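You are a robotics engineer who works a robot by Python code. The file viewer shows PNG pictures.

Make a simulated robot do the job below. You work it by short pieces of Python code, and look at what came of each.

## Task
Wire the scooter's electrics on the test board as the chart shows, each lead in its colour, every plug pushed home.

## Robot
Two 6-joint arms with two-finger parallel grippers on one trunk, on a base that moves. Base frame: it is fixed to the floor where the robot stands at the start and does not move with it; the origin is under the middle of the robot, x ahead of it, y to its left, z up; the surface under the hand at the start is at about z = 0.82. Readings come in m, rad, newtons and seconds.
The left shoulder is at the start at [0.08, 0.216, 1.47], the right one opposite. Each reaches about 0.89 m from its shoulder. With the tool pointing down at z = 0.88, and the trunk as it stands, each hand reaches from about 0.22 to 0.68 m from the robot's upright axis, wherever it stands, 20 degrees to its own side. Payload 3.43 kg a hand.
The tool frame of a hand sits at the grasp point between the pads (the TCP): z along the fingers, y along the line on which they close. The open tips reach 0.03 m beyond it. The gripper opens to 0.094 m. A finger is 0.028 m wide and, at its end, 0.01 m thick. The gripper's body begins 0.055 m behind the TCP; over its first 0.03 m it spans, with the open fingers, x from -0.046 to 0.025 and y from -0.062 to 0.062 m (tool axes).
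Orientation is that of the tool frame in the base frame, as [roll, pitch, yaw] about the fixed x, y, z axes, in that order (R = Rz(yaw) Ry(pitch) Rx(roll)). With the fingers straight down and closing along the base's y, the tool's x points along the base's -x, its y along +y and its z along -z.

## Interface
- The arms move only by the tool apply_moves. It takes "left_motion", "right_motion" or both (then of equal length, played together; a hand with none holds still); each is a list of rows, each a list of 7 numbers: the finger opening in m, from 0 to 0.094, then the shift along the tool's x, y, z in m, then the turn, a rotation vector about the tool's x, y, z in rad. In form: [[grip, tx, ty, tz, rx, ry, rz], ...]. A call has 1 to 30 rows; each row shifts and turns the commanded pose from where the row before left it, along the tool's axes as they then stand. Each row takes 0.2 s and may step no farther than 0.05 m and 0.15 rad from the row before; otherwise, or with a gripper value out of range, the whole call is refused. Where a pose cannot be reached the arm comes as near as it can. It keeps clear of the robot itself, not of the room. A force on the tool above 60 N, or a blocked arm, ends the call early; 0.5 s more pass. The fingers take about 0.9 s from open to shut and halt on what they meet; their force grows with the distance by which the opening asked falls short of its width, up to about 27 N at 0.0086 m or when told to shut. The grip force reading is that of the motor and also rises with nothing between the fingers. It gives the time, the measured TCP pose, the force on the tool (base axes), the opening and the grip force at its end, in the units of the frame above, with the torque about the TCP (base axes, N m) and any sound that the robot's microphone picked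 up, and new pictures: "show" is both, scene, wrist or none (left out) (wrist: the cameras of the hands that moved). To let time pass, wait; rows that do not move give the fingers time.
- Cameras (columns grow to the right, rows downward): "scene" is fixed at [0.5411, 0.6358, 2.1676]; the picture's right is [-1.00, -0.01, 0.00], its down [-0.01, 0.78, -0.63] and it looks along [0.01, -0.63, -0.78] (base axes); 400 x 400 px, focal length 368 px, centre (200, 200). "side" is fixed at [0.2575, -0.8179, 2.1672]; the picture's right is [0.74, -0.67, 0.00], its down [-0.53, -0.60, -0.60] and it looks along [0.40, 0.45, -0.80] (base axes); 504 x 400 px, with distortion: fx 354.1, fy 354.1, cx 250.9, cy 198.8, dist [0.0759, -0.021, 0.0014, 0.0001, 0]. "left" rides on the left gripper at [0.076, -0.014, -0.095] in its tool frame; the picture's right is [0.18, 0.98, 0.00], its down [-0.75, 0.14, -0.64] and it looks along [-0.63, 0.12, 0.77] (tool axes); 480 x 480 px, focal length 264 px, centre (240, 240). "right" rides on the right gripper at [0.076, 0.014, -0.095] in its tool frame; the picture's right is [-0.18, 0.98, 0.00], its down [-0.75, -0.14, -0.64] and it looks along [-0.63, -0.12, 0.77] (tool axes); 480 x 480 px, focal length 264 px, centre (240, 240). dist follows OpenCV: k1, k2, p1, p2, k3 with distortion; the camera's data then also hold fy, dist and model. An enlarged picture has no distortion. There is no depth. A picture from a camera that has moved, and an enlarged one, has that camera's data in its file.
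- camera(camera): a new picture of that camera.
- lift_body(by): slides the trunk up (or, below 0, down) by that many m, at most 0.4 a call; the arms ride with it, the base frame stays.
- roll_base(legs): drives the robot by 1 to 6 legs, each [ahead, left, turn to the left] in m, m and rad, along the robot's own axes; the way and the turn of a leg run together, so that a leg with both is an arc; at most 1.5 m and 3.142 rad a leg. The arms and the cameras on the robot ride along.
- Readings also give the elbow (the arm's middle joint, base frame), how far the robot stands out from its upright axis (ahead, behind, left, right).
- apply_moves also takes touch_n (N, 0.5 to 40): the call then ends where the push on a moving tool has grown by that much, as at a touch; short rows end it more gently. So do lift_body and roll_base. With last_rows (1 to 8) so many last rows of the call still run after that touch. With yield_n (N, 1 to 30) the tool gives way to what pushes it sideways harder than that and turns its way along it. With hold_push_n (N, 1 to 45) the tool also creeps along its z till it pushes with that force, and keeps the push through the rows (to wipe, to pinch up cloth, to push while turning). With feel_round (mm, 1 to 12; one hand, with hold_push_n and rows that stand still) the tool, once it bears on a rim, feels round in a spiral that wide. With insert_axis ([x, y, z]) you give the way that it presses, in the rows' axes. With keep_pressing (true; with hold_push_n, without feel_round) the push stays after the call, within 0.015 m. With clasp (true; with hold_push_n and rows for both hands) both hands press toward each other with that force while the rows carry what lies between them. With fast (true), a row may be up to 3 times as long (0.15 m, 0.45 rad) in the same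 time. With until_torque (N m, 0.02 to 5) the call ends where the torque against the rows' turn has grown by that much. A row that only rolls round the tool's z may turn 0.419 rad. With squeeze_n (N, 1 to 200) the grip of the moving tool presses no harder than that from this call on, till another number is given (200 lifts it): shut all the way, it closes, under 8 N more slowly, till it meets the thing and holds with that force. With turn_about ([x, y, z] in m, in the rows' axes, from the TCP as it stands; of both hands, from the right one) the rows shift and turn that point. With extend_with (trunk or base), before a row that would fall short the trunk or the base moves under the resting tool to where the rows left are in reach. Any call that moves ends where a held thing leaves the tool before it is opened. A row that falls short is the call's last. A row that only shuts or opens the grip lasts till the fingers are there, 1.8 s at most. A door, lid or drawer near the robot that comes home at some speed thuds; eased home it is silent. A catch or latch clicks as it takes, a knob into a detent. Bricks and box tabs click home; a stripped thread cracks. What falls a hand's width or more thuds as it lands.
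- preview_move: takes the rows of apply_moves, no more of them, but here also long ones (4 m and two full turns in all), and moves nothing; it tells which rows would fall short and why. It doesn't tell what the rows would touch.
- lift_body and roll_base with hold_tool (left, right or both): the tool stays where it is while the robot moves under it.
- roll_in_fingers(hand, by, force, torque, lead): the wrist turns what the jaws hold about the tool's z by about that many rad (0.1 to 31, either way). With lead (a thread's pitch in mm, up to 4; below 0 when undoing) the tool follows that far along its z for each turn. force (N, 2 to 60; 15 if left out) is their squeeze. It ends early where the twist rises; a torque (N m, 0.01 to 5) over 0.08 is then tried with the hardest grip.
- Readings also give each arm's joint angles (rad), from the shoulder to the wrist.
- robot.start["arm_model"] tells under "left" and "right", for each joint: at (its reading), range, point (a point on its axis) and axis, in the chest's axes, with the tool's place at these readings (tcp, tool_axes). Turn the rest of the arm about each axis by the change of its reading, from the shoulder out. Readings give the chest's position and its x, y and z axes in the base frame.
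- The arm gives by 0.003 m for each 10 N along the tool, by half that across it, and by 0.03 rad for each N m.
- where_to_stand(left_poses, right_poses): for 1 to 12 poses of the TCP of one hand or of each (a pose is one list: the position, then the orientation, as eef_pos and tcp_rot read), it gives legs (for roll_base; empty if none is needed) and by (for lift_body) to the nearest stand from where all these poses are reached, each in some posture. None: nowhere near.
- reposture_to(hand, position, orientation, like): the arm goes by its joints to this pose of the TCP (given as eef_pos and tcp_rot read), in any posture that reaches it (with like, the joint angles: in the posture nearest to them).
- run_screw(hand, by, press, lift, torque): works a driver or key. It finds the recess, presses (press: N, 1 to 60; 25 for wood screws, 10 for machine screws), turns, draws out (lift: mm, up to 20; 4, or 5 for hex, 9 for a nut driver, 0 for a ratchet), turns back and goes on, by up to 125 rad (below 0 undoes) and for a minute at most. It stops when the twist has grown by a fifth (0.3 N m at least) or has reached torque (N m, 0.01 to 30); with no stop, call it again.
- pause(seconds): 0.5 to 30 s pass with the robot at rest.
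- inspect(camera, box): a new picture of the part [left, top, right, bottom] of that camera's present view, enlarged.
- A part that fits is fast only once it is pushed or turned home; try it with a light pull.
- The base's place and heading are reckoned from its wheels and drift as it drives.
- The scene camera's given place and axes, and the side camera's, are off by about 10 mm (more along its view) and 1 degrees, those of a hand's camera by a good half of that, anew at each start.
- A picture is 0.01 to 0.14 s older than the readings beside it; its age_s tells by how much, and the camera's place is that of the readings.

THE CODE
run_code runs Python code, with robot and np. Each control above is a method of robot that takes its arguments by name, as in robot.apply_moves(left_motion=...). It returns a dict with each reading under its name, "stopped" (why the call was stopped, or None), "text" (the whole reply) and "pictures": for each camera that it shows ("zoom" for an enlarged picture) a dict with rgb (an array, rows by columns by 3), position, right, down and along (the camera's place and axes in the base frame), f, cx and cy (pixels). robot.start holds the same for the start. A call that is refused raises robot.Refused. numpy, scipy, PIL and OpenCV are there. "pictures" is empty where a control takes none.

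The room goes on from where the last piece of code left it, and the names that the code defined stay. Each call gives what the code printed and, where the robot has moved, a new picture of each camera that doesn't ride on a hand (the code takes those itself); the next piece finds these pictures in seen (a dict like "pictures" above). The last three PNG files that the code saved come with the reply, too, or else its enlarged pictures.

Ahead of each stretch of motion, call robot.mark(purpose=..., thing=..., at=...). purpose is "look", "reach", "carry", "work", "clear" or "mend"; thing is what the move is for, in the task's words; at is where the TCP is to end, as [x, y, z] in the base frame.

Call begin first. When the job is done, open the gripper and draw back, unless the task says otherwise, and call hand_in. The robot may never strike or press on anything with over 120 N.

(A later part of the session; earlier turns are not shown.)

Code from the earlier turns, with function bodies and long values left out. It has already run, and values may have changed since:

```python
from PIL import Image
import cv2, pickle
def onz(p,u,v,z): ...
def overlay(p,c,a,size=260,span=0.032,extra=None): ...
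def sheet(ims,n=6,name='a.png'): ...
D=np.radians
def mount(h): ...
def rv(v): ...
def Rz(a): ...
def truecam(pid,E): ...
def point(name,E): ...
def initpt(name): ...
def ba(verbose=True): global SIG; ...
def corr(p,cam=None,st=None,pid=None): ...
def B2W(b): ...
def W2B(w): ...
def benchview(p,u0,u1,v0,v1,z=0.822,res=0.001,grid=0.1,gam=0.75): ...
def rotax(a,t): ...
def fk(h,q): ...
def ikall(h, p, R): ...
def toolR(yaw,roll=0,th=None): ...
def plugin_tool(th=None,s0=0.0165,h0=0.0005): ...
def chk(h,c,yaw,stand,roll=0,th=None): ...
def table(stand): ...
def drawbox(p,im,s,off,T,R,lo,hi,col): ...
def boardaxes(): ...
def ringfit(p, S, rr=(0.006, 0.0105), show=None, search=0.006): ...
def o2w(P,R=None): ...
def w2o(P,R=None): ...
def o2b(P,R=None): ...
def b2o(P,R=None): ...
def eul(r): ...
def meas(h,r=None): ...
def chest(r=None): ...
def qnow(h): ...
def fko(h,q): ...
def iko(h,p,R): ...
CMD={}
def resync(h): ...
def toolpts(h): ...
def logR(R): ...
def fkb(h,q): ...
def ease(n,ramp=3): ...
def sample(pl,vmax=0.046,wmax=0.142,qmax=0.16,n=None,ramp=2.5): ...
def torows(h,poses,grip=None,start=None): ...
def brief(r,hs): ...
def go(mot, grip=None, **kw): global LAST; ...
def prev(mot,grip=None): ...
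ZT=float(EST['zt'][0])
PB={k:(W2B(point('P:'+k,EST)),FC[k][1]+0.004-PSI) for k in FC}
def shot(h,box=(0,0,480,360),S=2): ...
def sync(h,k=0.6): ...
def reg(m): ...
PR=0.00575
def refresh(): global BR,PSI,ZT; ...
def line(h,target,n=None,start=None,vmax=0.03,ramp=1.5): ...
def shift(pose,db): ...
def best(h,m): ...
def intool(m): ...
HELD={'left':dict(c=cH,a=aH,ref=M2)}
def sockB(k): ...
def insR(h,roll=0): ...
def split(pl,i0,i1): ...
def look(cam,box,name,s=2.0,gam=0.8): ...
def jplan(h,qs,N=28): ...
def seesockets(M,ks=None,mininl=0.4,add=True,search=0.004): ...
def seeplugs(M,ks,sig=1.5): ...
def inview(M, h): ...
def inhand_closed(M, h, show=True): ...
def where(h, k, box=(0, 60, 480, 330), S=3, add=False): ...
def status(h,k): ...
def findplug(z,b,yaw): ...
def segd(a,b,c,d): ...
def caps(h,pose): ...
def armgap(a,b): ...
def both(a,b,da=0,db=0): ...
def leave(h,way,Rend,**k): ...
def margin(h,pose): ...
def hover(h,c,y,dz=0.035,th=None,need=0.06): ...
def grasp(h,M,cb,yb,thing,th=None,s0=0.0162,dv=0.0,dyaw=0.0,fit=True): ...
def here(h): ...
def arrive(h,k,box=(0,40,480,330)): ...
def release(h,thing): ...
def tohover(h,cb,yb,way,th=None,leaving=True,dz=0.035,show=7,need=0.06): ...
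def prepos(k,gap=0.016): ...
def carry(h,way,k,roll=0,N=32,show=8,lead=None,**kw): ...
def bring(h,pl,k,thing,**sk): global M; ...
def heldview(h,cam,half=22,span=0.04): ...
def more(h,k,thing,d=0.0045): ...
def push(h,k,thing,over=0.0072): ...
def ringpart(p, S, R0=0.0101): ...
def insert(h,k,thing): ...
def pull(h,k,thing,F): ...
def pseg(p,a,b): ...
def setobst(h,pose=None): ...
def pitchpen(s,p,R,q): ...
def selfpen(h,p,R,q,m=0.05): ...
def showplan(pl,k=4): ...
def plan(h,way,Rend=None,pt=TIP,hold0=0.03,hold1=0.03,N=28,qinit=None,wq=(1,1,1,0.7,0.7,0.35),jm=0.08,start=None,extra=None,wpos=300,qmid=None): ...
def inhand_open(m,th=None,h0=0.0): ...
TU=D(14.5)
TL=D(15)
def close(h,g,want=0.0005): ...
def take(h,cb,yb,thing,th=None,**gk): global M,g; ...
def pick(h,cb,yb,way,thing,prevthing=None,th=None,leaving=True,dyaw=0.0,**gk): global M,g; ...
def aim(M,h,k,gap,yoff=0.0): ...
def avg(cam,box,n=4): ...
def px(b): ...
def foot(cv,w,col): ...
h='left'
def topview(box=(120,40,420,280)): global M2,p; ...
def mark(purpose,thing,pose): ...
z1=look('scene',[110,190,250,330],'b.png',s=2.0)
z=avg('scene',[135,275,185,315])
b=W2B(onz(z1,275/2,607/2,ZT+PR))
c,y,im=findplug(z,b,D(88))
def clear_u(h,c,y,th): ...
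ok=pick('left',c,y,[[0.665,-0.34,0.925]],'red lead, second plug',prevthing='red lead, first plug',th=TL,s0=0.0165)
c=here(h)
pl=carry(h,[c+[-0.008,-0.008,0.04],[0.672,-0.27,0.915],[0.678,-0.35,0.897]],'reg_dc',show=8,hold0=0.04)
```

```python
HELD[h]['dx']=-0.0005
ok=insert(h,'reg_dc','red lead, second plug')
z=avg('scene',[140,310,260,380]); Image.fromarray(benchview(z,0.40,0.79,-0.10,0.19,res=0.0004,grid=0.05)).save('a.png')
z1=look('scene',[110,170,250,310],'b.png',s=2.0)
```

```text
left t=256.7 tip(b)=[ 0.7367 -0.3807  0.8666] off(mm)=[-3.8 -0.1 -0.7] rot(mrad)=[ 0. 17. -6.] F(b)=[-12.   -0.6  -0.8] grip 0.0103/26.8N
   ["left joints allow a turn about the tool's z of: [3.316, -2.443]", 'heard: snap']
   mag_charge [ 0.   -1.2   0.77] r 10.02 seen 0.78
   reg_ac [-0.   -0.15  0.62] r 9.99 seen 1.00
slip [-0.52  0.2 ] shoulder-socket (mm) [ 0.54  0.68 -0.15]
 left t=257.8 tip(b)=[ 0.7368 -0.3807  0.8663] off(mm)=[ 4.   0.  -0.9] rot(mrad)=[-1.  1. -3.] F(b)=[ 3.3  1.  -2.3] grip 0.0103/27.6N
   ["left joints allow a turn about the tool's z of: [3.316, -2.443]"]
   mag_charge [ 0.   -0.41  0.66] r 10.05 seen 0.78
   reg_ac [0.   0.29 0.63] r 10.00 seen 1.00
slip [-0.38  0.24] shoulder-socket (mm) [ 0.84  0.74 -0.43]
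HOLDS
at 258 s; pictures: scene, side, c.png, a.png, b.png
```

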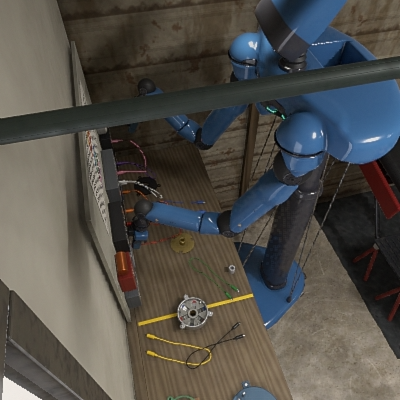

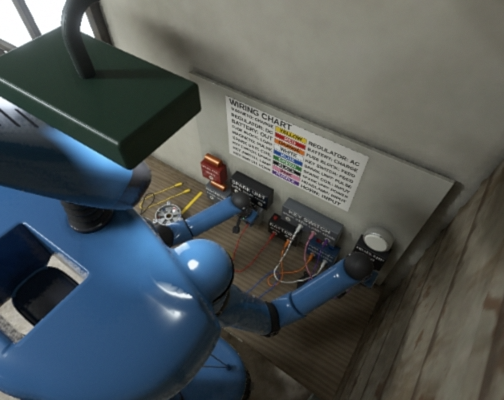

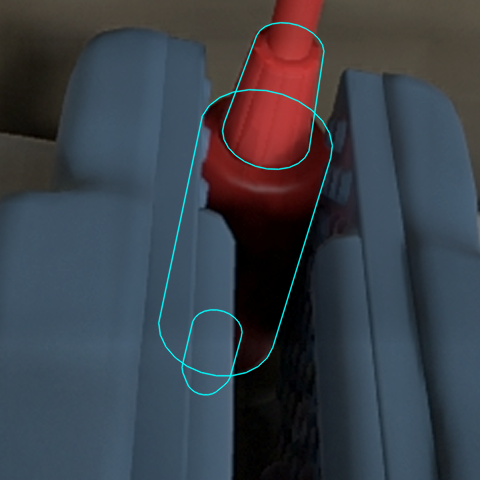

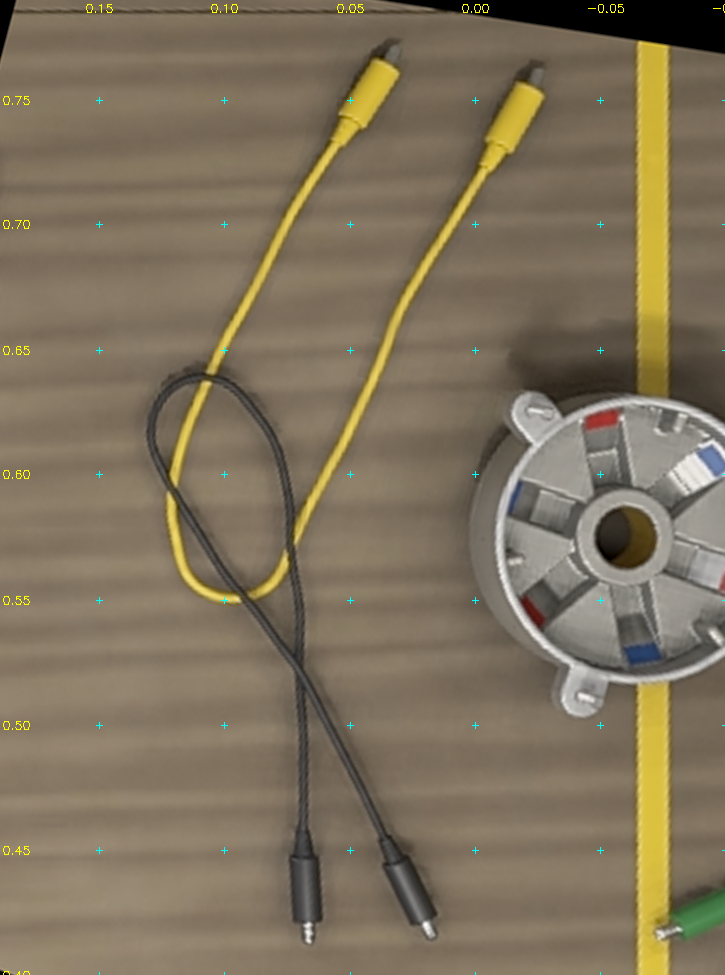

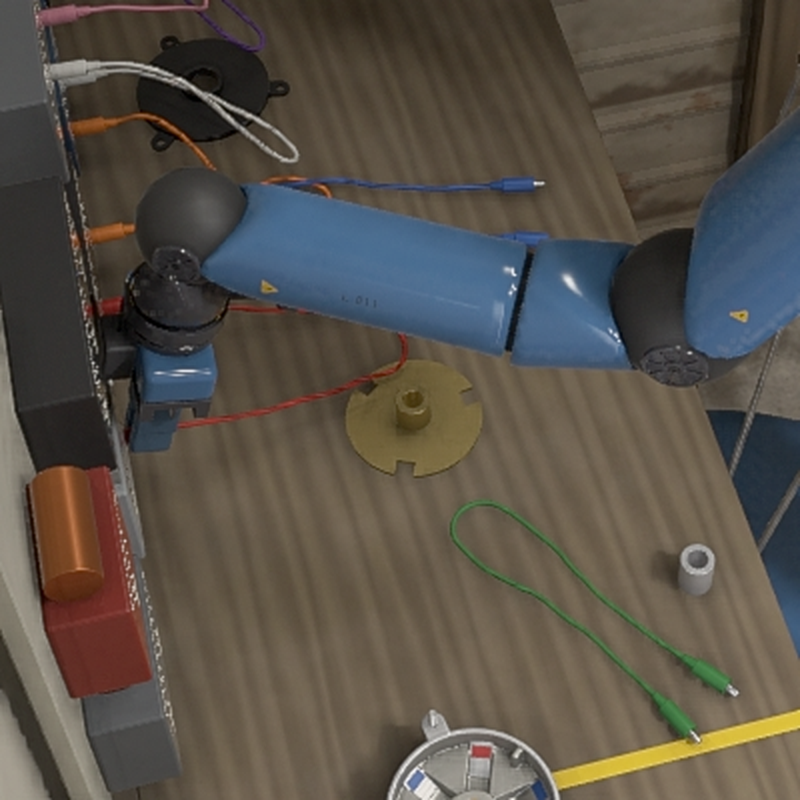

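```python
z=avg('scene',[215,310,260,350])
ims=[]
for k,b,y in (('black1',(0.434,0.068),D(182)),('black2',(0.434,0.026),D(205))):
    c,yy,im=findplug(z,b,y); print(k,c.round(4),np.degrees(yy).round(1)); ims.append(im); PB[k]=(c,yy)
    ct,a=plugin_tool(TU,s0=0.0167,h0=0.0); R=toolR(yy,0,TU); G=b2o(c-R@ct,R); print(margin('left',G),iko('left',*G)[0].round(2))
sheet(ims,2,'b.png')
ps=tohover(h,*PB['black2'],[[0.62,-0.26,0.945],[0.50,-0.08,0.945]],th=TU,show=4); print(len(ps))
```

```text
black1 [0.4357 0.0686 0.8254] 183.1
0.14681547273811724 [ 0.78 -0.02  1.69 -0.17 -1.86  2.4 ]
black2 [0.4351 0.0273 0.8254] 205.6
0.0919283233828907 [ 0.76 -0.07  1.74 -0.07 -1.92  2.84]
plan left: len 0.59 err 0.000 jm 0.05 cost 2.4 end q [ 0.78 -0.11  1.91 -0.05 -1.94  2.82]
   0 tip [ 0.733 -0.381  0.867] z [ 0.26  0.   -0.97] x [-0.97  0.   -0.26] q [-0.44  0.34  1.36 -0.12 -1.46  0.46] wr [ 0.67 -0.38  1.09]
   4 tip [ 0.684 -0.371  0.924] z [ 0.2  -0.06 -0.98] x [-0.97 -0.15 -0.19] q [-0.43  0.25  1.68 -0.04 -1.73  0.58] wr [ 0.64 -0.36  1.15]
   8 tip [ 0.641 -0.303  0.941] z [ 0.15 -0.06 -0.99] x [-0.82 -0.57 -0.09] q [-0.3   0.12  1.92  0.01 -1.87  0.93] wr [ 0.61 -0.29  1.17]
  12 tip [ 0.598 -0.233  0.944] z [ 0.13 -0.07 -0.99] x [-0.4  -0.92  0.01] q [-0.13 -0.02  2.09  0.05 -1.93  1.33] wr [ 0.57 -0.22  1.18]
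  16 tip [ 0.553 -0.164  0.944] z [ 0.13 -0.04 -0.99] x [ 0.19 -0.98  0.07] q [ 0.07 -0.15  2.23  0.05 -1.95  1.74] wr [ 0.52 -0.15  1.18]
  20 tip [ 0.509 -0.093  0.944] z [ 0.12  0.03 -0.99] x [ 0.75 -0.66  0.07] q [ 0.31 -0.24  2.31  0.01 -1.94  2.14] wr [ 0.48 -0.1   1.18]
  24 tip [ 0.471 -0.024  0.917] z [ 0.01  0.05 -1.  ] x [ 1.   -0.07  0.01] q [ 0.56 -0.23  2.21 -0.04 -1.95  2.52] wr [ 0.47 -0.04  1.15]
  28 tip [0.441 0.03  0.858] z [-0.14 -0.07 -0.99] x [ 0.89  0.43 -0.15] q [ 0.78 -0.11  1.91 -0.05 -1.94  2.82] wr [0.47 0.05 1.09]
29
at 258 s; pictures: b.png
```

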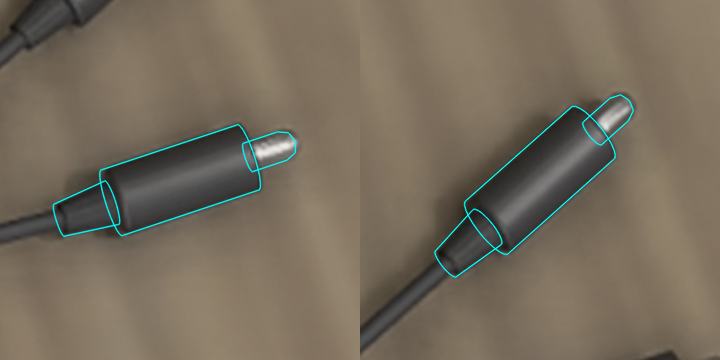

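```python
ok=pick('left',*PB['black2'],[[0.62,-0.26,0.945],[0.50,-0.08,0.945]],'black lead, first plug',prevthing='red lead, second plug',th=TU,s0=0.0165); print(ok)
```

```text
plan left: len 0.59 err 0.000 jm 0.05 cost 2.4 end q [ 0.78 -0.11  1.91 -0.05 -1.94  2.82]
29
preview: every row is in reach
 left t=259.0 tip(b)=[ 0.7352 -0.3815  0.8677] off(mm)=[ 2.5 -0.8  0.5] rot(mrad)=[-1.  1. -3.] F(b)=[-0.7 -0.6  0. ] grip 0.0307/0.1N
   ["left joints allow a turn about the tool's z of: [3.316, -2.443]"]
 left t=265.2 tip(b)=[0.441  0.0319 0.8575] off(mm)=[-0.3  1.8 -0.9] rot(mrad)=[-6. -3.  2.] F(b)=[0.1 0.7 0.5] grip 0.0307/0.0N
   ["left joints allow a turn about the tool's z of: [5.76, -0.175]"]
plug [0.4353 0.0291 0.8254] 205.2 moved [0.2 1.7 0. ] -0.4
margin 0.095
 left t=268.1 tip(b)=[0.4401 0.0305 0.823 ] off(mm)=[2.2 0.1 3.8] rot(mrad)=[5. 2. 1.] F(b)=[-0.3 -0.   1.5] grip 0.0306/0.1N
   ["left joints allow a turn about the tool's z of: [5.76, -0.175]", "stopped in row 12 (left hand): the force on the tool changed by as much as was asked; the commanded pose now lies on the row's line, as far along as the tool got"]
corner above bench (mm) -0.55
seat [ 2.56  0.24 -0.07]
 left t=268.6 tip(b)=[0.4393 0.0288 0.8235] off(mm)=[ 1.1 -0.9  1.3] rot(mrad)=[ 1. -2. -0.] F(b)=[1.8 0.9 2.9] grip 0.0307/0.1N
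   ["left joints allow a turn about the tool's z of: [5.76, -0.175]"]
seat [ 2.15 -0.35  0.02]
 left t=269.6 tip(b)=[0.4407 0.0279 0.8247] off(mm)=[ 2.3 -1.7  2.5] rot(mrad)=[-1. -6. -0.] F(b)=[ 1.5 -2.1  4.3] grip 0.0109/26.7N
   ["left joints allow a turn about the tool's z of: [5.76, -0.175]"]
True
at 270 s; pictures: scene, side, b.png, a.png
```

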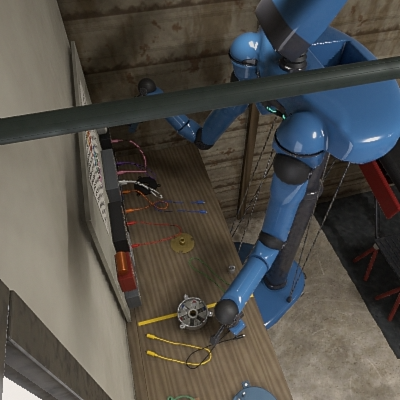

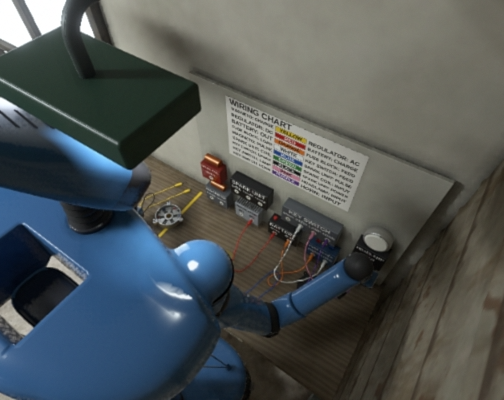

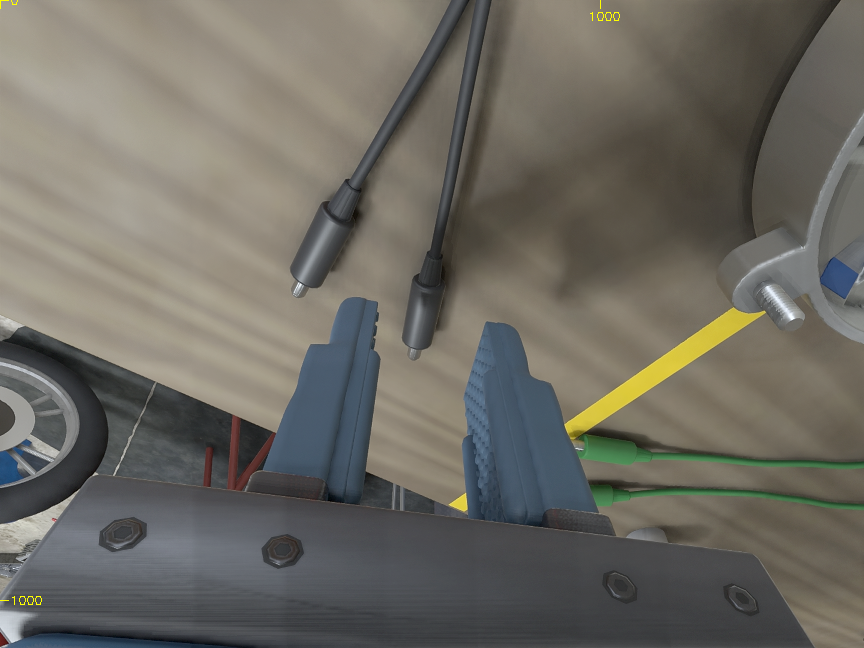

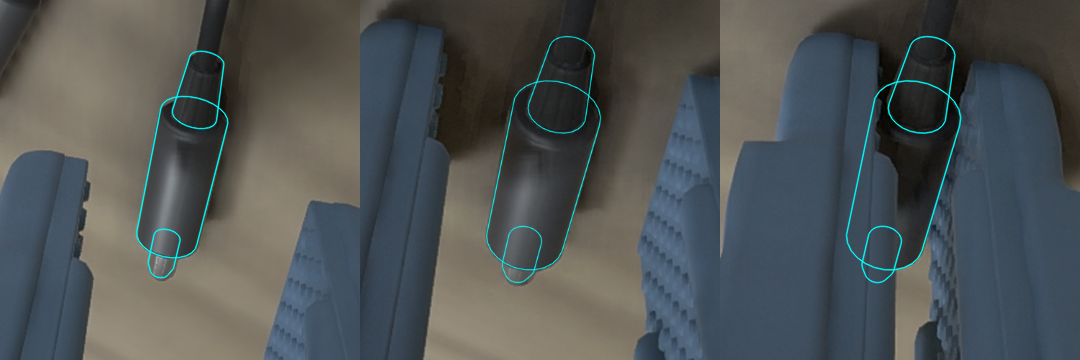

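```python
setobst(h); c=here(h)
way=[c+[0.008,0.006,0.04],[0.51,0.085,1.04],[0.60,0.11,1.24],[0.645,0.06,1.365],[0.66,-0.10,1.385],[0.66,-0.215,1.33],[0.655,-0.35,1.19],[0.665,-0.48,1.07]]
pl=carry(h,way,'key_spark',N=48,wpos=100,show=3,hold0=0.05)
ps=sample(split(pl,0,19),vmax=0.034,ramp=6); print(len(ps)); pv=prev({h:ps}); assert 'every row' in pv['text'] and len(ps)<=30
mark('carry','black lead, first plug',ps[-1]); r=go({h:ps})
z1=look('scene',[115,270,265,400],'a.png',s=2.0)
z2=look('side',[120,130,230,260],'b.png',s=1.4)
```

```text
plan left: len 1.39 err 0.003 jm 0.07 cost 13.8 end q [-0.72  0.68  1.27 -0.17 -1.76  0.69]
   0 tip [0.439 0.029 0.823] z [-0.23 -0.1  -0.97] x [ 0.88  0.41 -0.25] q [ 0.75 -0.06  1.73 -0.08 -1.91  2.84] wr [0.49 0.05 1.05]
   3 tip [0.461 0.045 0.905] z [-0.05  0.08 -1.  ] x [ 1.    0.07 -0.04] q [ 0.72 -0.12  2.08 -0.1  -1.93  2.47] wr [0.47 0.03 1.14]
   6 tip [0.491 0.068 0.984] z [ 0.16  0.22 -0.96] x [ 0.87 -0.5   0.03] q [ 0.74 -0.1   2.29 -0.07 -1.92  1.87] wr [0.45 0.02 1.21]
   9 tip [0.523 0.085 1.062] z [ 0.4   0.26 -0.88] x [ 0.58 -0.82  0.02] q [ 0.82 -0.02  2.43  0.11 -1.93  1.46] wr [0.43 0.02 1.27]
  12 tip [0.559 0.098 1.139] z [ 0.62  0.23 -0.75] x [ 0.31 -0.95 -0.04] q [ 0.92  0.11  2.49  0.37 -1.93  1.23] wr [0.41 0.04 1.32]
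  15 tip [0.593 0.105 1.218] z [ 0.78  0.17 -0.59] x [ 0.09 -0.98 -0.16] q [ 0.98  0.26  2.49  0.61 -1.9   1.09] wr [0.41 0.06 1.36]
  18 tip [0.622 0.095 1.298] z [ 0.9   0.09 -0.42] x [-0.05 -0.94 -0.32] q [ 0.99  0.4   2.48  0.79 -1.82  1.  ] wr [0.41 0.07 1.4 ]
  21 tip [0.646 0.049 1.364] z [ 0.96 -0.07 -0.27] x [-0.19 -0.87 -0.46] q [ 0.95  0.5   2.48  0.97 -1.75  0.94] wr [0.42 0.07 1.43]
  24 tip [ 0.656 -0.035  1.379] z [ 0.91 -0.34 -0.24] x [-0.41 -0.75 -0.51] q [ 0.84  0.52  2.49  1.15 -1.76  0.89] wr [0.44 0.05 1.43]
  27 tip [ 0.658 -0.121  1.379] z [ 0.79 -0.57 -0.22] x [-0.59 -0.61 -0.53] q [ 0.69  0.52  2.49  1.26 -1.76  0.86] wr [0.47 0.01 1.43]
  30 tip [ 0.657 -0.197  1.342] z [ 0.63 -0.72 -0.29] x [-0.75 -0.47 -0.46] q [ 0.51  0.45  2.46  1.28 -1.81  0.84] wr [ 0.51 -0.03  1.41]
  33 tip [ 0.655 -0.264  1.287] z [ 0.46 -0.8  -0.39] x [-0.88 -0.35 -0.33] q [ 0.32  0.37  2.4   1.21 -1.86  0.83] wr [ 0.55 -0.08  1.38]
  36 tip [ 0.651 -0.321  1.223] z [ 0.31 -0.8  -0.51] x [-0.95 -0.24 -0.19] q [ 0.13  0.31  2.3   1.08 -1.91  0.81] wr [ 0.58 -0.13  1.34]
  39 tip [ 0.651 -0.381  1.161] z [ 0.17 -0.75 -0.64] x [-0.98 -0.16 -0.07] q [-0.07  0.3   2.17  0.89 -1.93  0.8 ] wr [ 0.61 -0.2   1.31]
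  42 tip [ 0.655 -0.444  1.102] z [ 0.07 -0.62 -0.78] x [-1.   -0.1  -0.02] q [-0.3   0.36  1.98  0.65 -1.93  0.77] wr [ 0.64 -0.3   1.29]
  45 tip [ 0.667 -0.51   1.045] z [ 0.04 -0.36 -0.93] x [-1.   -0.05 -0.03] q [-0.53  0.49  1.68  0.31 -1.91  0.73] wr [ 0.66 -0.42  1.26]
  48 tip [ 0.719 -0.549  1.016] z [ 0.25  0.   -0.97] x [-0.97  0.   -0.25] q [-0.72  0.68  1.27 -0.17 -1.76  0.69] wr [ 0.66 -0.55  1.24]
24
preview: every row is in reach
 left t=274.8 tip(b)=[0.6302 0.0845 1.3241] off(mm)=[-0.5 -0.4  0.4] rot(mrad)=[ 1.  1. -3.] F(b)=[ 0.3  0.3 -0.8] grip 0.0109/27.7N
   ["left joints allow a turn about the tool's z of: [3.84, -1.92]"]
at 277 s; pictures: scene, side, a.png, b.png
```

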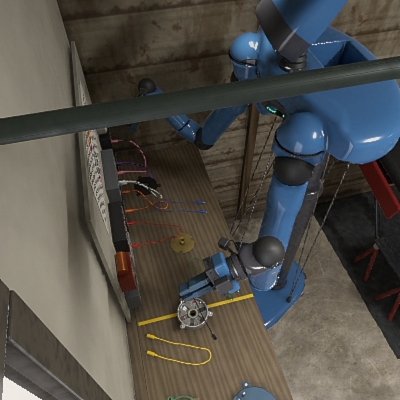

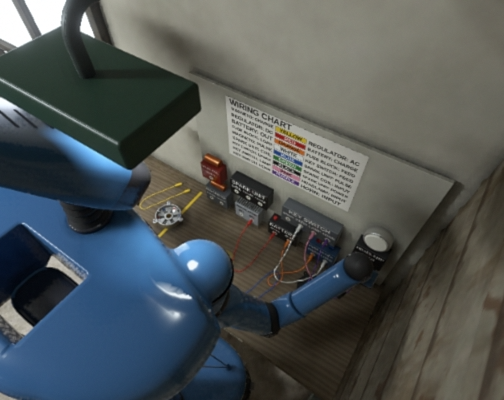

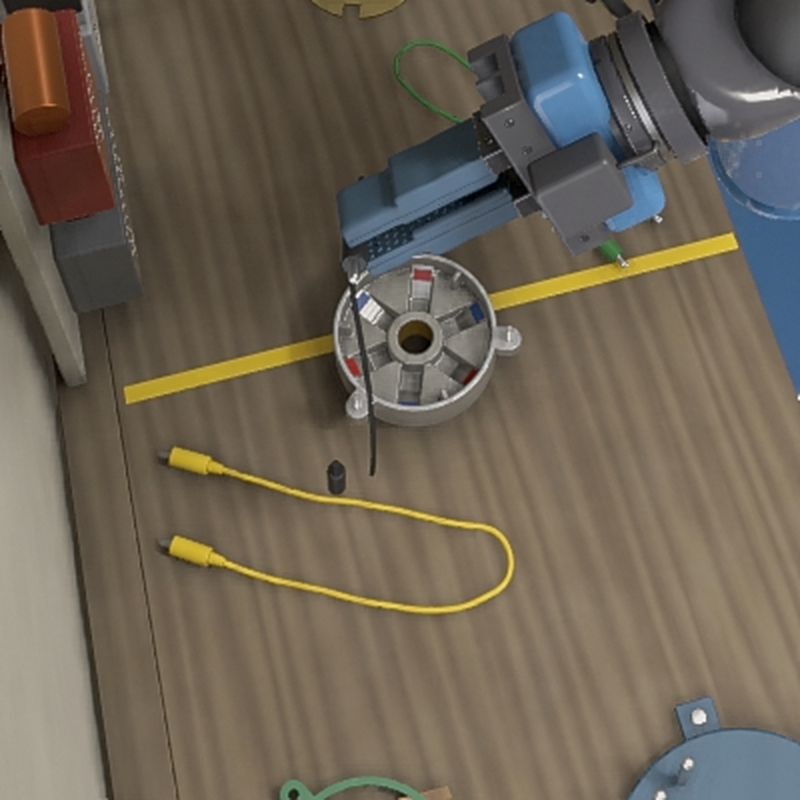

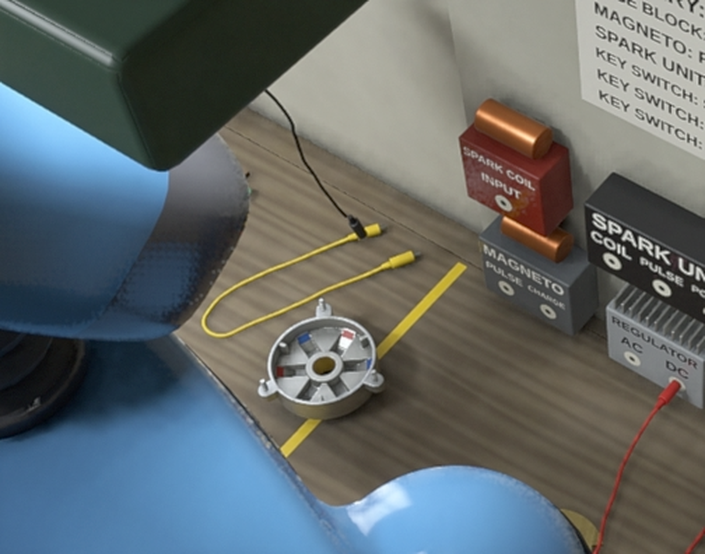

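```python
ims=[]
for i in range(8):
    z=robot.inspect(camera='scene',box=[150,300,230,380])['pictures']['zoom']; ims.append(cv2.resize(z['rgb'],(270,270)))
sheet(ims,4,'a.png')
```

```text
at 285 s; pictures: a.png
```

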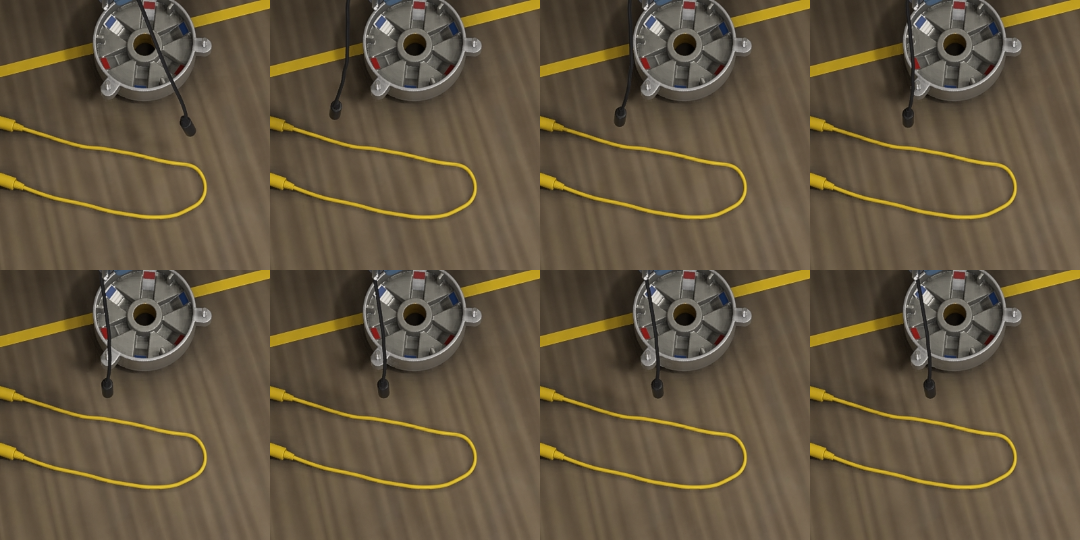

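```python
way=[[0.652,0.03,1.378],[0.665,-0.10,1.385],[0.665,-0.215,1.33],[0.658,-0.35,1.19],[0.665,-0.48,1.07]]
pl=carry(h,way,'key_spark',N=36,wpos=100,show=0,hold0=0)
bring(h,pl,'key_spark','black lead, first plug',vmax=0.04,ramp=4)
z1=look('scene',[110,190,250,330],'b.png',s=2.0)
```

```text
plan left: len 0.84 err 0.002 jm 0.08 cost 4.1 end q [-0.72  0.68  1.27 -0.17 -1.76  0.69]
24
preview: every row is in reach
 left t=290.1 tip(b)=[ 0.7158 -0.5529  1.0152] off(mm)=[-2.7 -3.6 -0.8] rot(mrad)=[-2.  6. -2.] F(b)=[ 0.5 -0.1 -0.3] grip 0.0108/27.5N
   ["left joints allow a turn about the tool's z of: [3.665, -2.269]"]
   su_pulse [ 0.   -1.27  0.43] r 10.09 seen 0.69
   su_power [ 0.   -0.99  0.41] r 10.13 seen 1.00
   reg_ac [-0.   -2.47  1.8 ] r 10.01 seen 0.99
   reg_dc [-0.   -1.99  1.54] r 10.06 seen 0.68
   bat_charge [ 0.   -1.29  1.16] r 10.17 seen 0.77
   bat_out [-0.   -1.06  0.85] r 10.14 seen 0.78
   key_feed [ 0.   -0.76  0.26] r 10.11 seen 0.78
   key_lamp [-0.   -0.97  0.23] r 10.08 seen 0.77
   fuse_feed [-0.   -1.04  0.58] r 10.09 seen 0.76
   fuse_load [ 0.   -1.17  0.37] r 10.14 seen 0.76
slip [-5.73  0.92] shoulder-socket [-24.32  -1.35  -1.01] axis [ 1.    -0.002 -0.006] sig [0.31 0.3  0.29]
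at 290 s; pictures: scene, side, a.png, b.png
```

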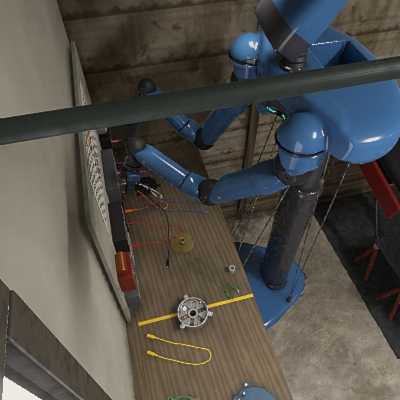

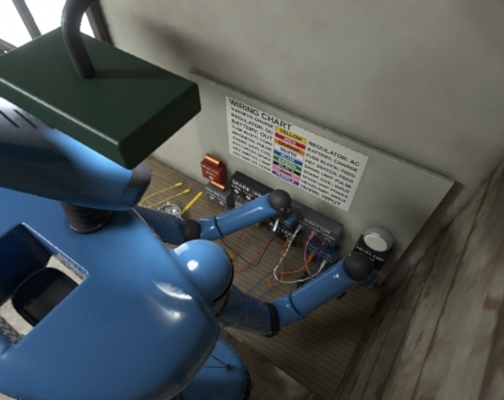

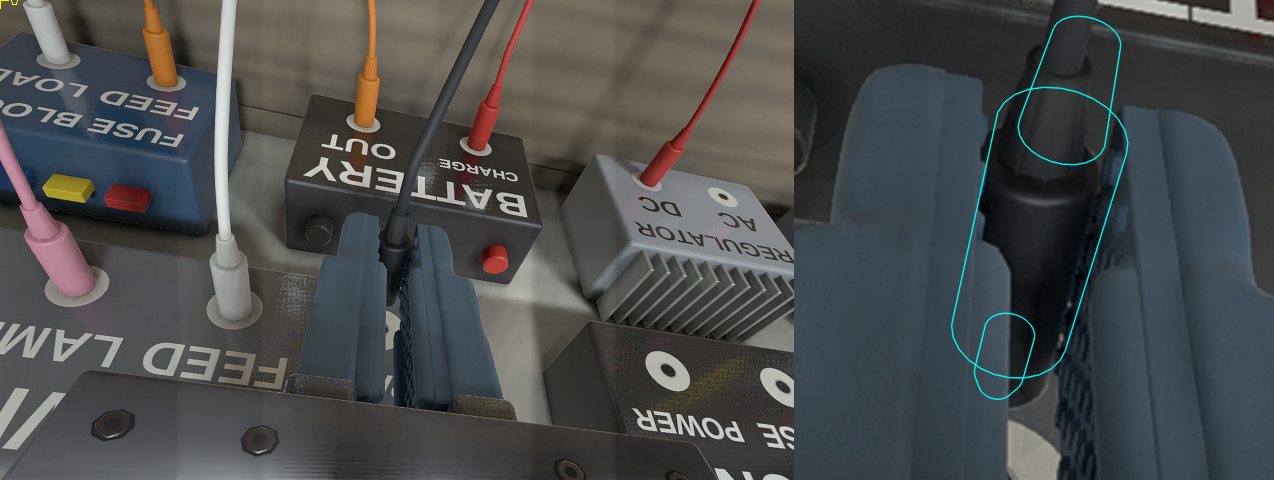

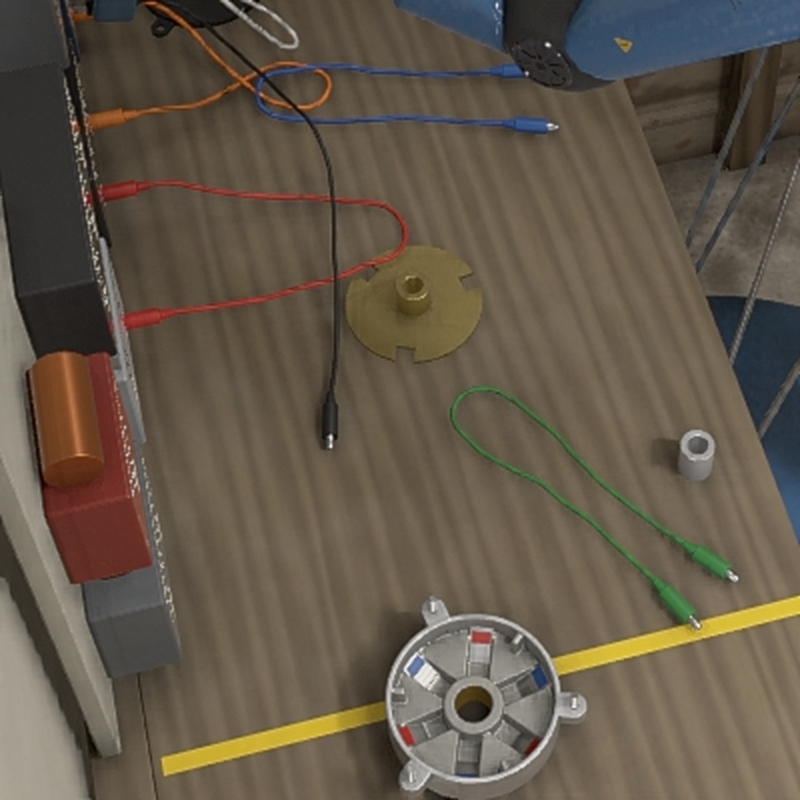

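```python
def seatcmp(h):
    H=HELD[h]; Mn=shot(h,(160,100,320,260),3)
    a=overlay(intool(H['ref']),H['c'],H['a'],size=520,span=0.022); b=overlay(intool(Mn),H['c'],H['a'],size=520,span=0.022)
    f=lambda im:(255*(im/255.)**0.7).astype(np.uint8)
    Image.fromarray(np.hstack([f(a),f(b)])).save('a.png')
seatcmp(h)
```

```text
at 290 s; pictures: a.png
```

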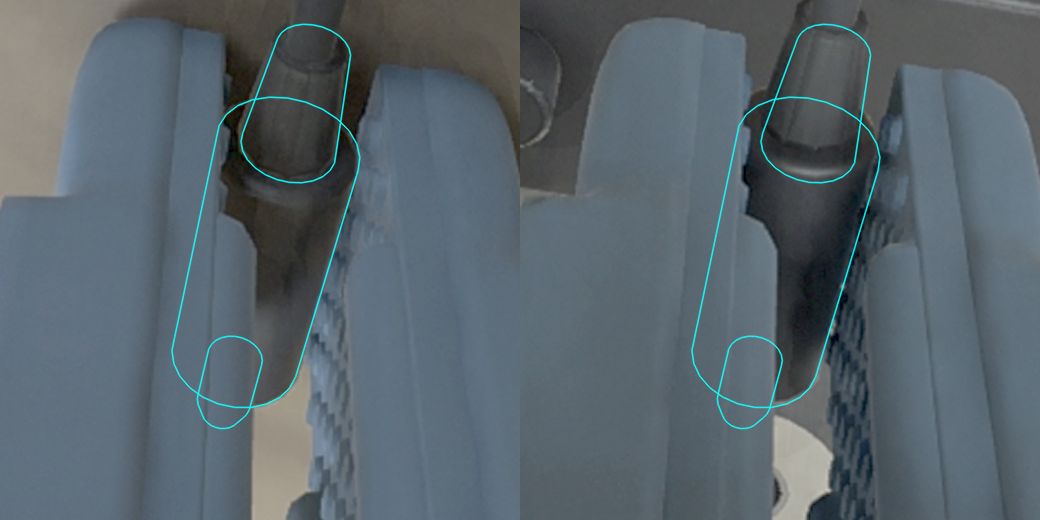

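```python
a=heldview(h,'scene'); b=heldview(h,'side'); Image.fromarray(np.hstack([a,b])).save('a.png')
zs=[shot(h,(200,120,280,230),6) for i in range(1)]
im=zs[0]['rgb']; im=(255*(im/255.)**0.5).astype(np.uint8); Image.fromarray(im).resize((im.shape[1]*3//2,im.shape[0]*3//2),Image.LANCZOS).save('b.png')
```

```text
at 290 s; pictures: a.png, b.png
```

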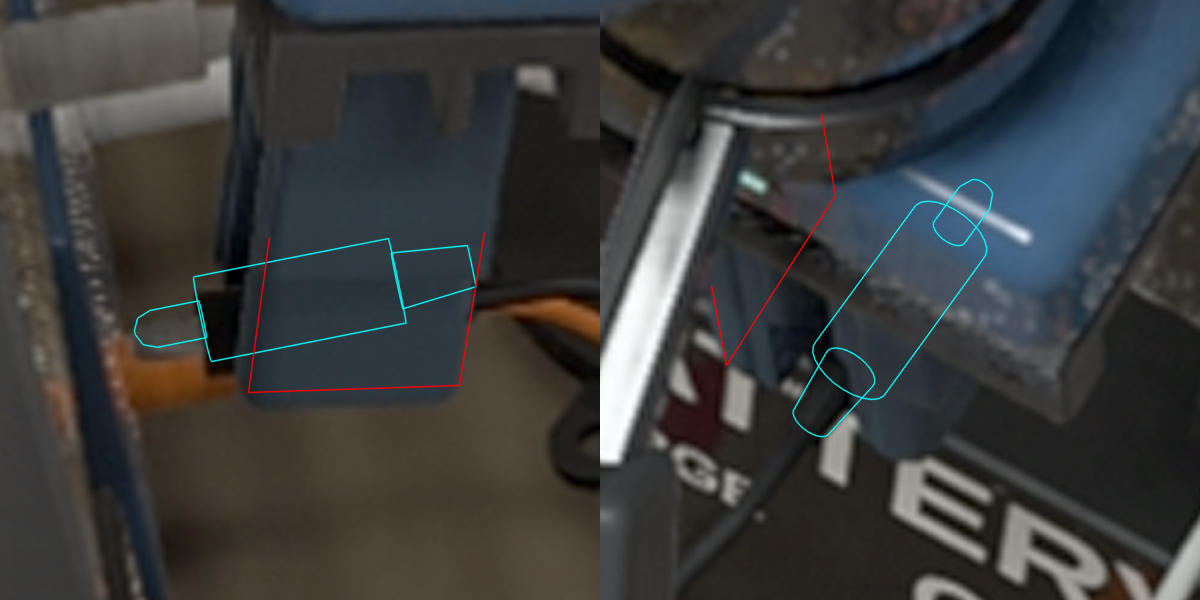

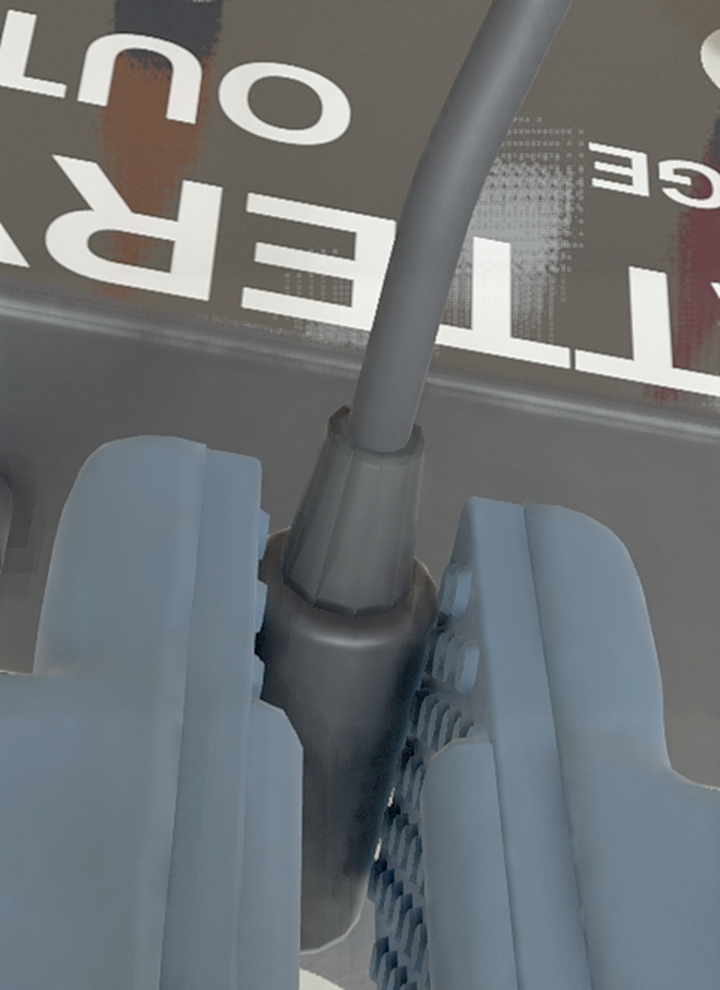

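```python
H=HELD[h]; a0=H['a'].copy(); d0=np.array([a0[2],0,-a0[0]]); phi=0.065
H['c']=H['c']-0.0011*a0+0.0001*d0; H['a']=a0*np.cos(phi)-d0*np.sin(phi); print(H['a'])
seatcmp(h)
H['dx']=0.0; H['y']=0.0
```

```text
[-0.9824  0.      0.187 ]
at 290 s; pictures: a.png
```

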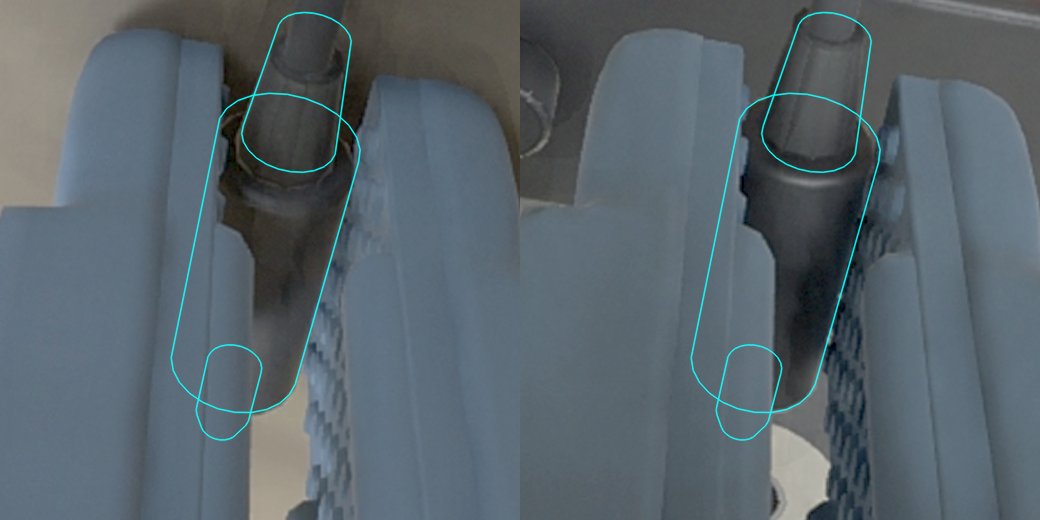

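```python
a0=H['a'].copy(); d0=np.array([a0[2],0,-a0[0]]); phi=0.015
H['c']=H['c']+0.0002*d0; H['a']=a0*np.cos(phi)-d0*np.sin(phi)
T=aim(H['M'],h,'key_spark',0.0125,0.0); print(margin(h,T),np.linalg.norm(T[0]-CMD[h][0]),np.linalg.norm(logR(T[1]@CMD[h][1].T)))
ok=insert(h,'key_spark','black lead, first plug')
z=avg('scene',[145,240,195,285]); b=W2B(onz(z1,330/2,420/2,ZT+PR)); print(b)
c,y,im=findplug(z,b,D(78)); print(c.round(4),np.degrees(y).round(1)); Image.fromarray(im).save('a.png'); PB['black1']=(c,y)
```

```text
0.22594562078603664 0.009706688225800956 0.07362922603577865
 left t=292.7 tip(b)=[ 0.7344 -0.549   1.0185] off(mm)=[-8.5 -0.1  1.3] rot(mrad)=[ 0. 13. -6.] F(b)=[-11.1  -0.1  -0.3] grip 0.0108/26.9N
   ["left joints allow a turn about the tool's z of: [3.665, -2.269]", 'heard: snap']
   su_power [ 0.   -0.11  0.67] r 10.13 seen 1.00
   reg_ac [-0.   -0.75  1.65] r 10.05 seen 0.95
slip [-3.2   0.79] shoulder-socket (mm) [-3.86  1.19  0.35]
 left t=293.8 tip(b)=[ 0.7343 -0.549   1.0182] off(mm)=[-1.2 -0.1  1. ] rot(mrad)=[ 0.  2. -3.] F(b)=[-0.3  0.3 -1.1] grip 0.0108/26.9N
   ["left joints allow a turn about the tool's z of: [3.665, -2.269]"]
 left t=294.5 tip(b)=[ 0.7353 -0.5487  1.0171] off(mm)=[ 1.3  0.3 -0.1] rot(mrad)=[-3. -4. -4.] F(b)=[ 3.5 -1.1 -0.6] grip 0.0108/27.2N
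   ["left joints allow a turn about the tool's z of: [3.665, -2.269]"]
   su_power [-0.    0.33 -0.4 ] r 10.15 seen 1.00
   reg_ac [-0.    0.06 -0.21] r 10.08 seen 0.94
slip [-2.66  0.85] shoulder-socket (mm) [-3.27  1.49 -0.25]
HOLDS
[ 0.6237 -0.2893  0.8253]
[ 0.6248 -0.288   0.8253] 77.5
at 295 s; pictures: scene, side, c.png, a.png
```

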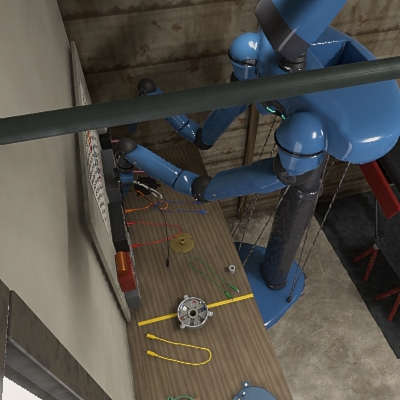

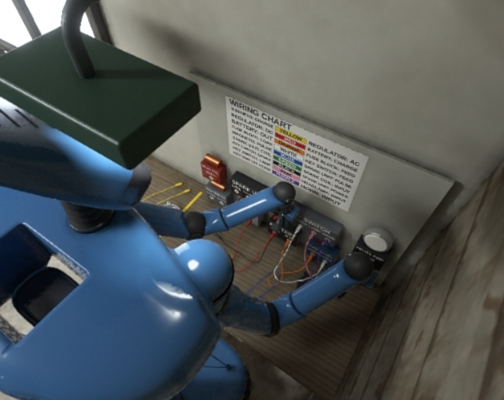

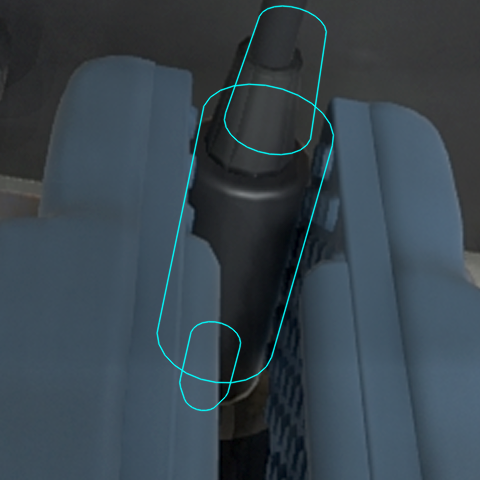

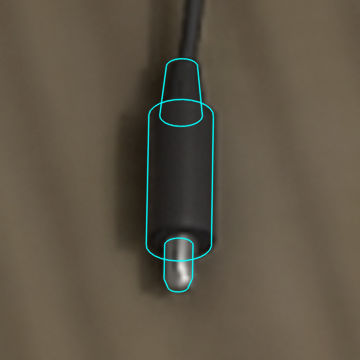

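```python
ok=pick('left',c,y,[[0.66,-0.45,1.035],[0.635,-0.34,0.94]],'black lead, second plug',prevthing='black lead, first plug',th=TU,s0=0.0152); print(ok)
```

```text
plan left: len 0.42 err 0.001 jm 0.06 cost 1.9 end q [-0.44  0.15  1.6  -0.25 -1.8   1.77]
14
preview: every row is in reach
 left t=295.3 tip(b)=[ 0.7323 -0.5484  1.018 ] off(mm)=[-1.7  0.5  0.8] rot(mrad)=[ 0.  0. -3.] F(b)=[-0.6  0.7 -0.4] grip 0.0296/0.0N
   ["left joints allow a turn about the tool's z of: [3.665, -2.269]"]
 left t=299.2 tip(b)=[ 0.6244 -0.294   0.8572] off(mm)=[ 0.9  0.5 -0.9] rot(mrad)=[-1. -3. -0.] F(b)=[-0.  -0.1 -0.4] grip 0.0296/0.0N
   ["left joints allow a turn about the tool's z of: [4.712, -1.222]"]
plug [ 0.6242 -0.2905  0.8253] 80.3 moved [-0.6 -2.4  0. ] 2.7
margin 0.306
 left t=302.1 tip(b)=[ 0.6225 -0.2904  0.8238] off(mm)=[-1.5  1.7  4.7] rot(mrad)=[ 1.  0. -5.] F(b)=[ 0.5 -0.   0.8] grip 0.0296/0.1N
   ["left joints allow a turn about the tool's z of: [4.712, -1.047]", "stopped in row 12 (left hand): the force on the tool changed by as much as was asked; the commanded pose now lies on the row's line, as far along as the tool got"]
corner above bench (mm) -0.32
seat [-1.04 -1.84  4.04]
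 left t=302.6 tip(b)=[ 0.623  -0.2913  0.8237] off(mm)=[0.7 0.6 0.6] rot(mrad)=[ 2. -0. -0.] F(b)=[0.1 2.4 2.1] grip 0.0296/0.1N
   ["left joints allow a turn about the tool's z of: [4.712, -1.047]"]
seat [-0.79 -1.86  3.47]
 left t=303.9 tip(b)=[ 0.6216 -0.2928  0.8239] off(mm)=[-0.7 -0.8  0.8] rot(mrad)=[-0. -2. -1.] F(b)=[ 1.1 -2.2  4. ] grip 0.0106/26.7N
   ["left joints allow a turn about the tool's z of: [4.712, -1.047]"]
True
at 304 s; pictures: scene, side, b.png, a.png
```

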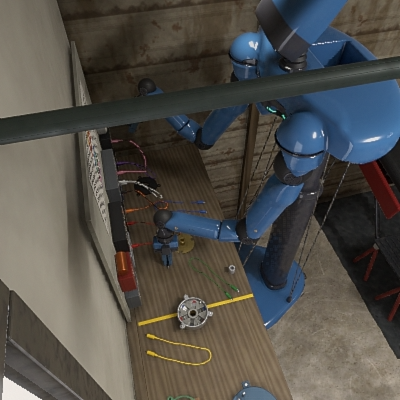

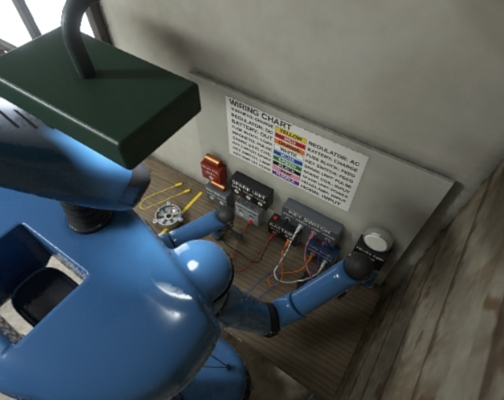

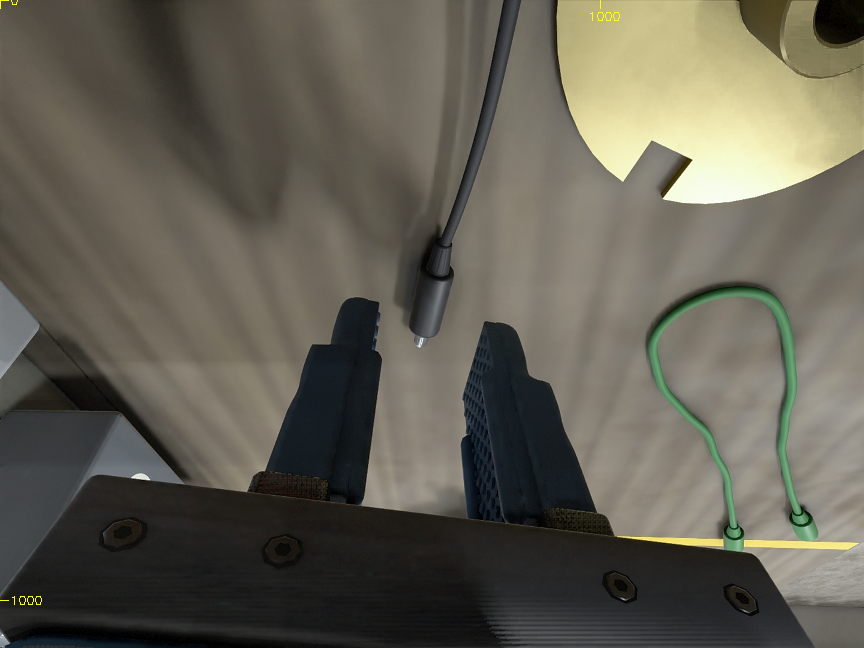

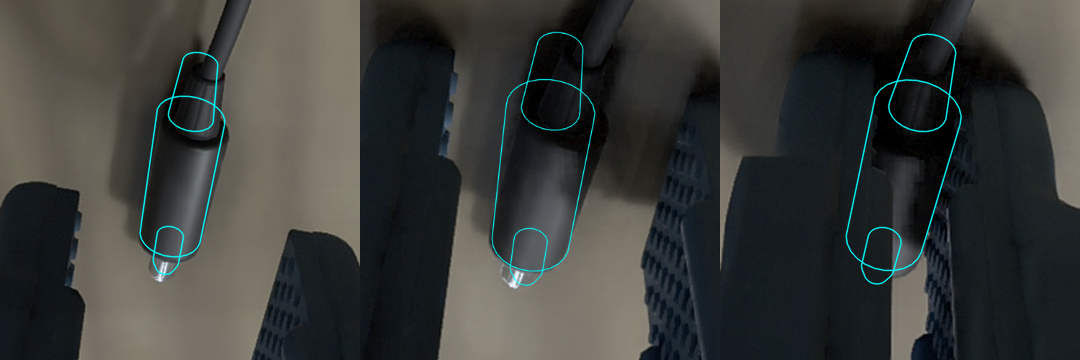

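```python
def seatview(h,c=None,a=None,gam=0.6,n=2,size=640):
    H=HELD[h]; Ms=[shot(h,(180,110,300,250),4) for i in range(n)]; Mn=Ms[0]; Mn['rgb']=np.mean([m['rgb'] for m in Ms],0).astype(np.uint8)
    p=intool(Mn); p=dict(p); p['rgb']=(255*(p['rgb']/255.)**gam).astype(np.uint8); H['sv']=p
    return overlay(p,H['c'] if c is None else c,H['a'] if a is None else a,size=size,span=0.022)
c_,a_=plugin_tool(TU,s0=0.0162+0.0015,h0=0.0)
im=seatview(h,c_,a_)
Image.fromarray(np.hstack([im,cv2.resize(heldview(h,'scene'),(640,640))])).save('a.png')
```

```text
at 304 s; pictures: a.png
```

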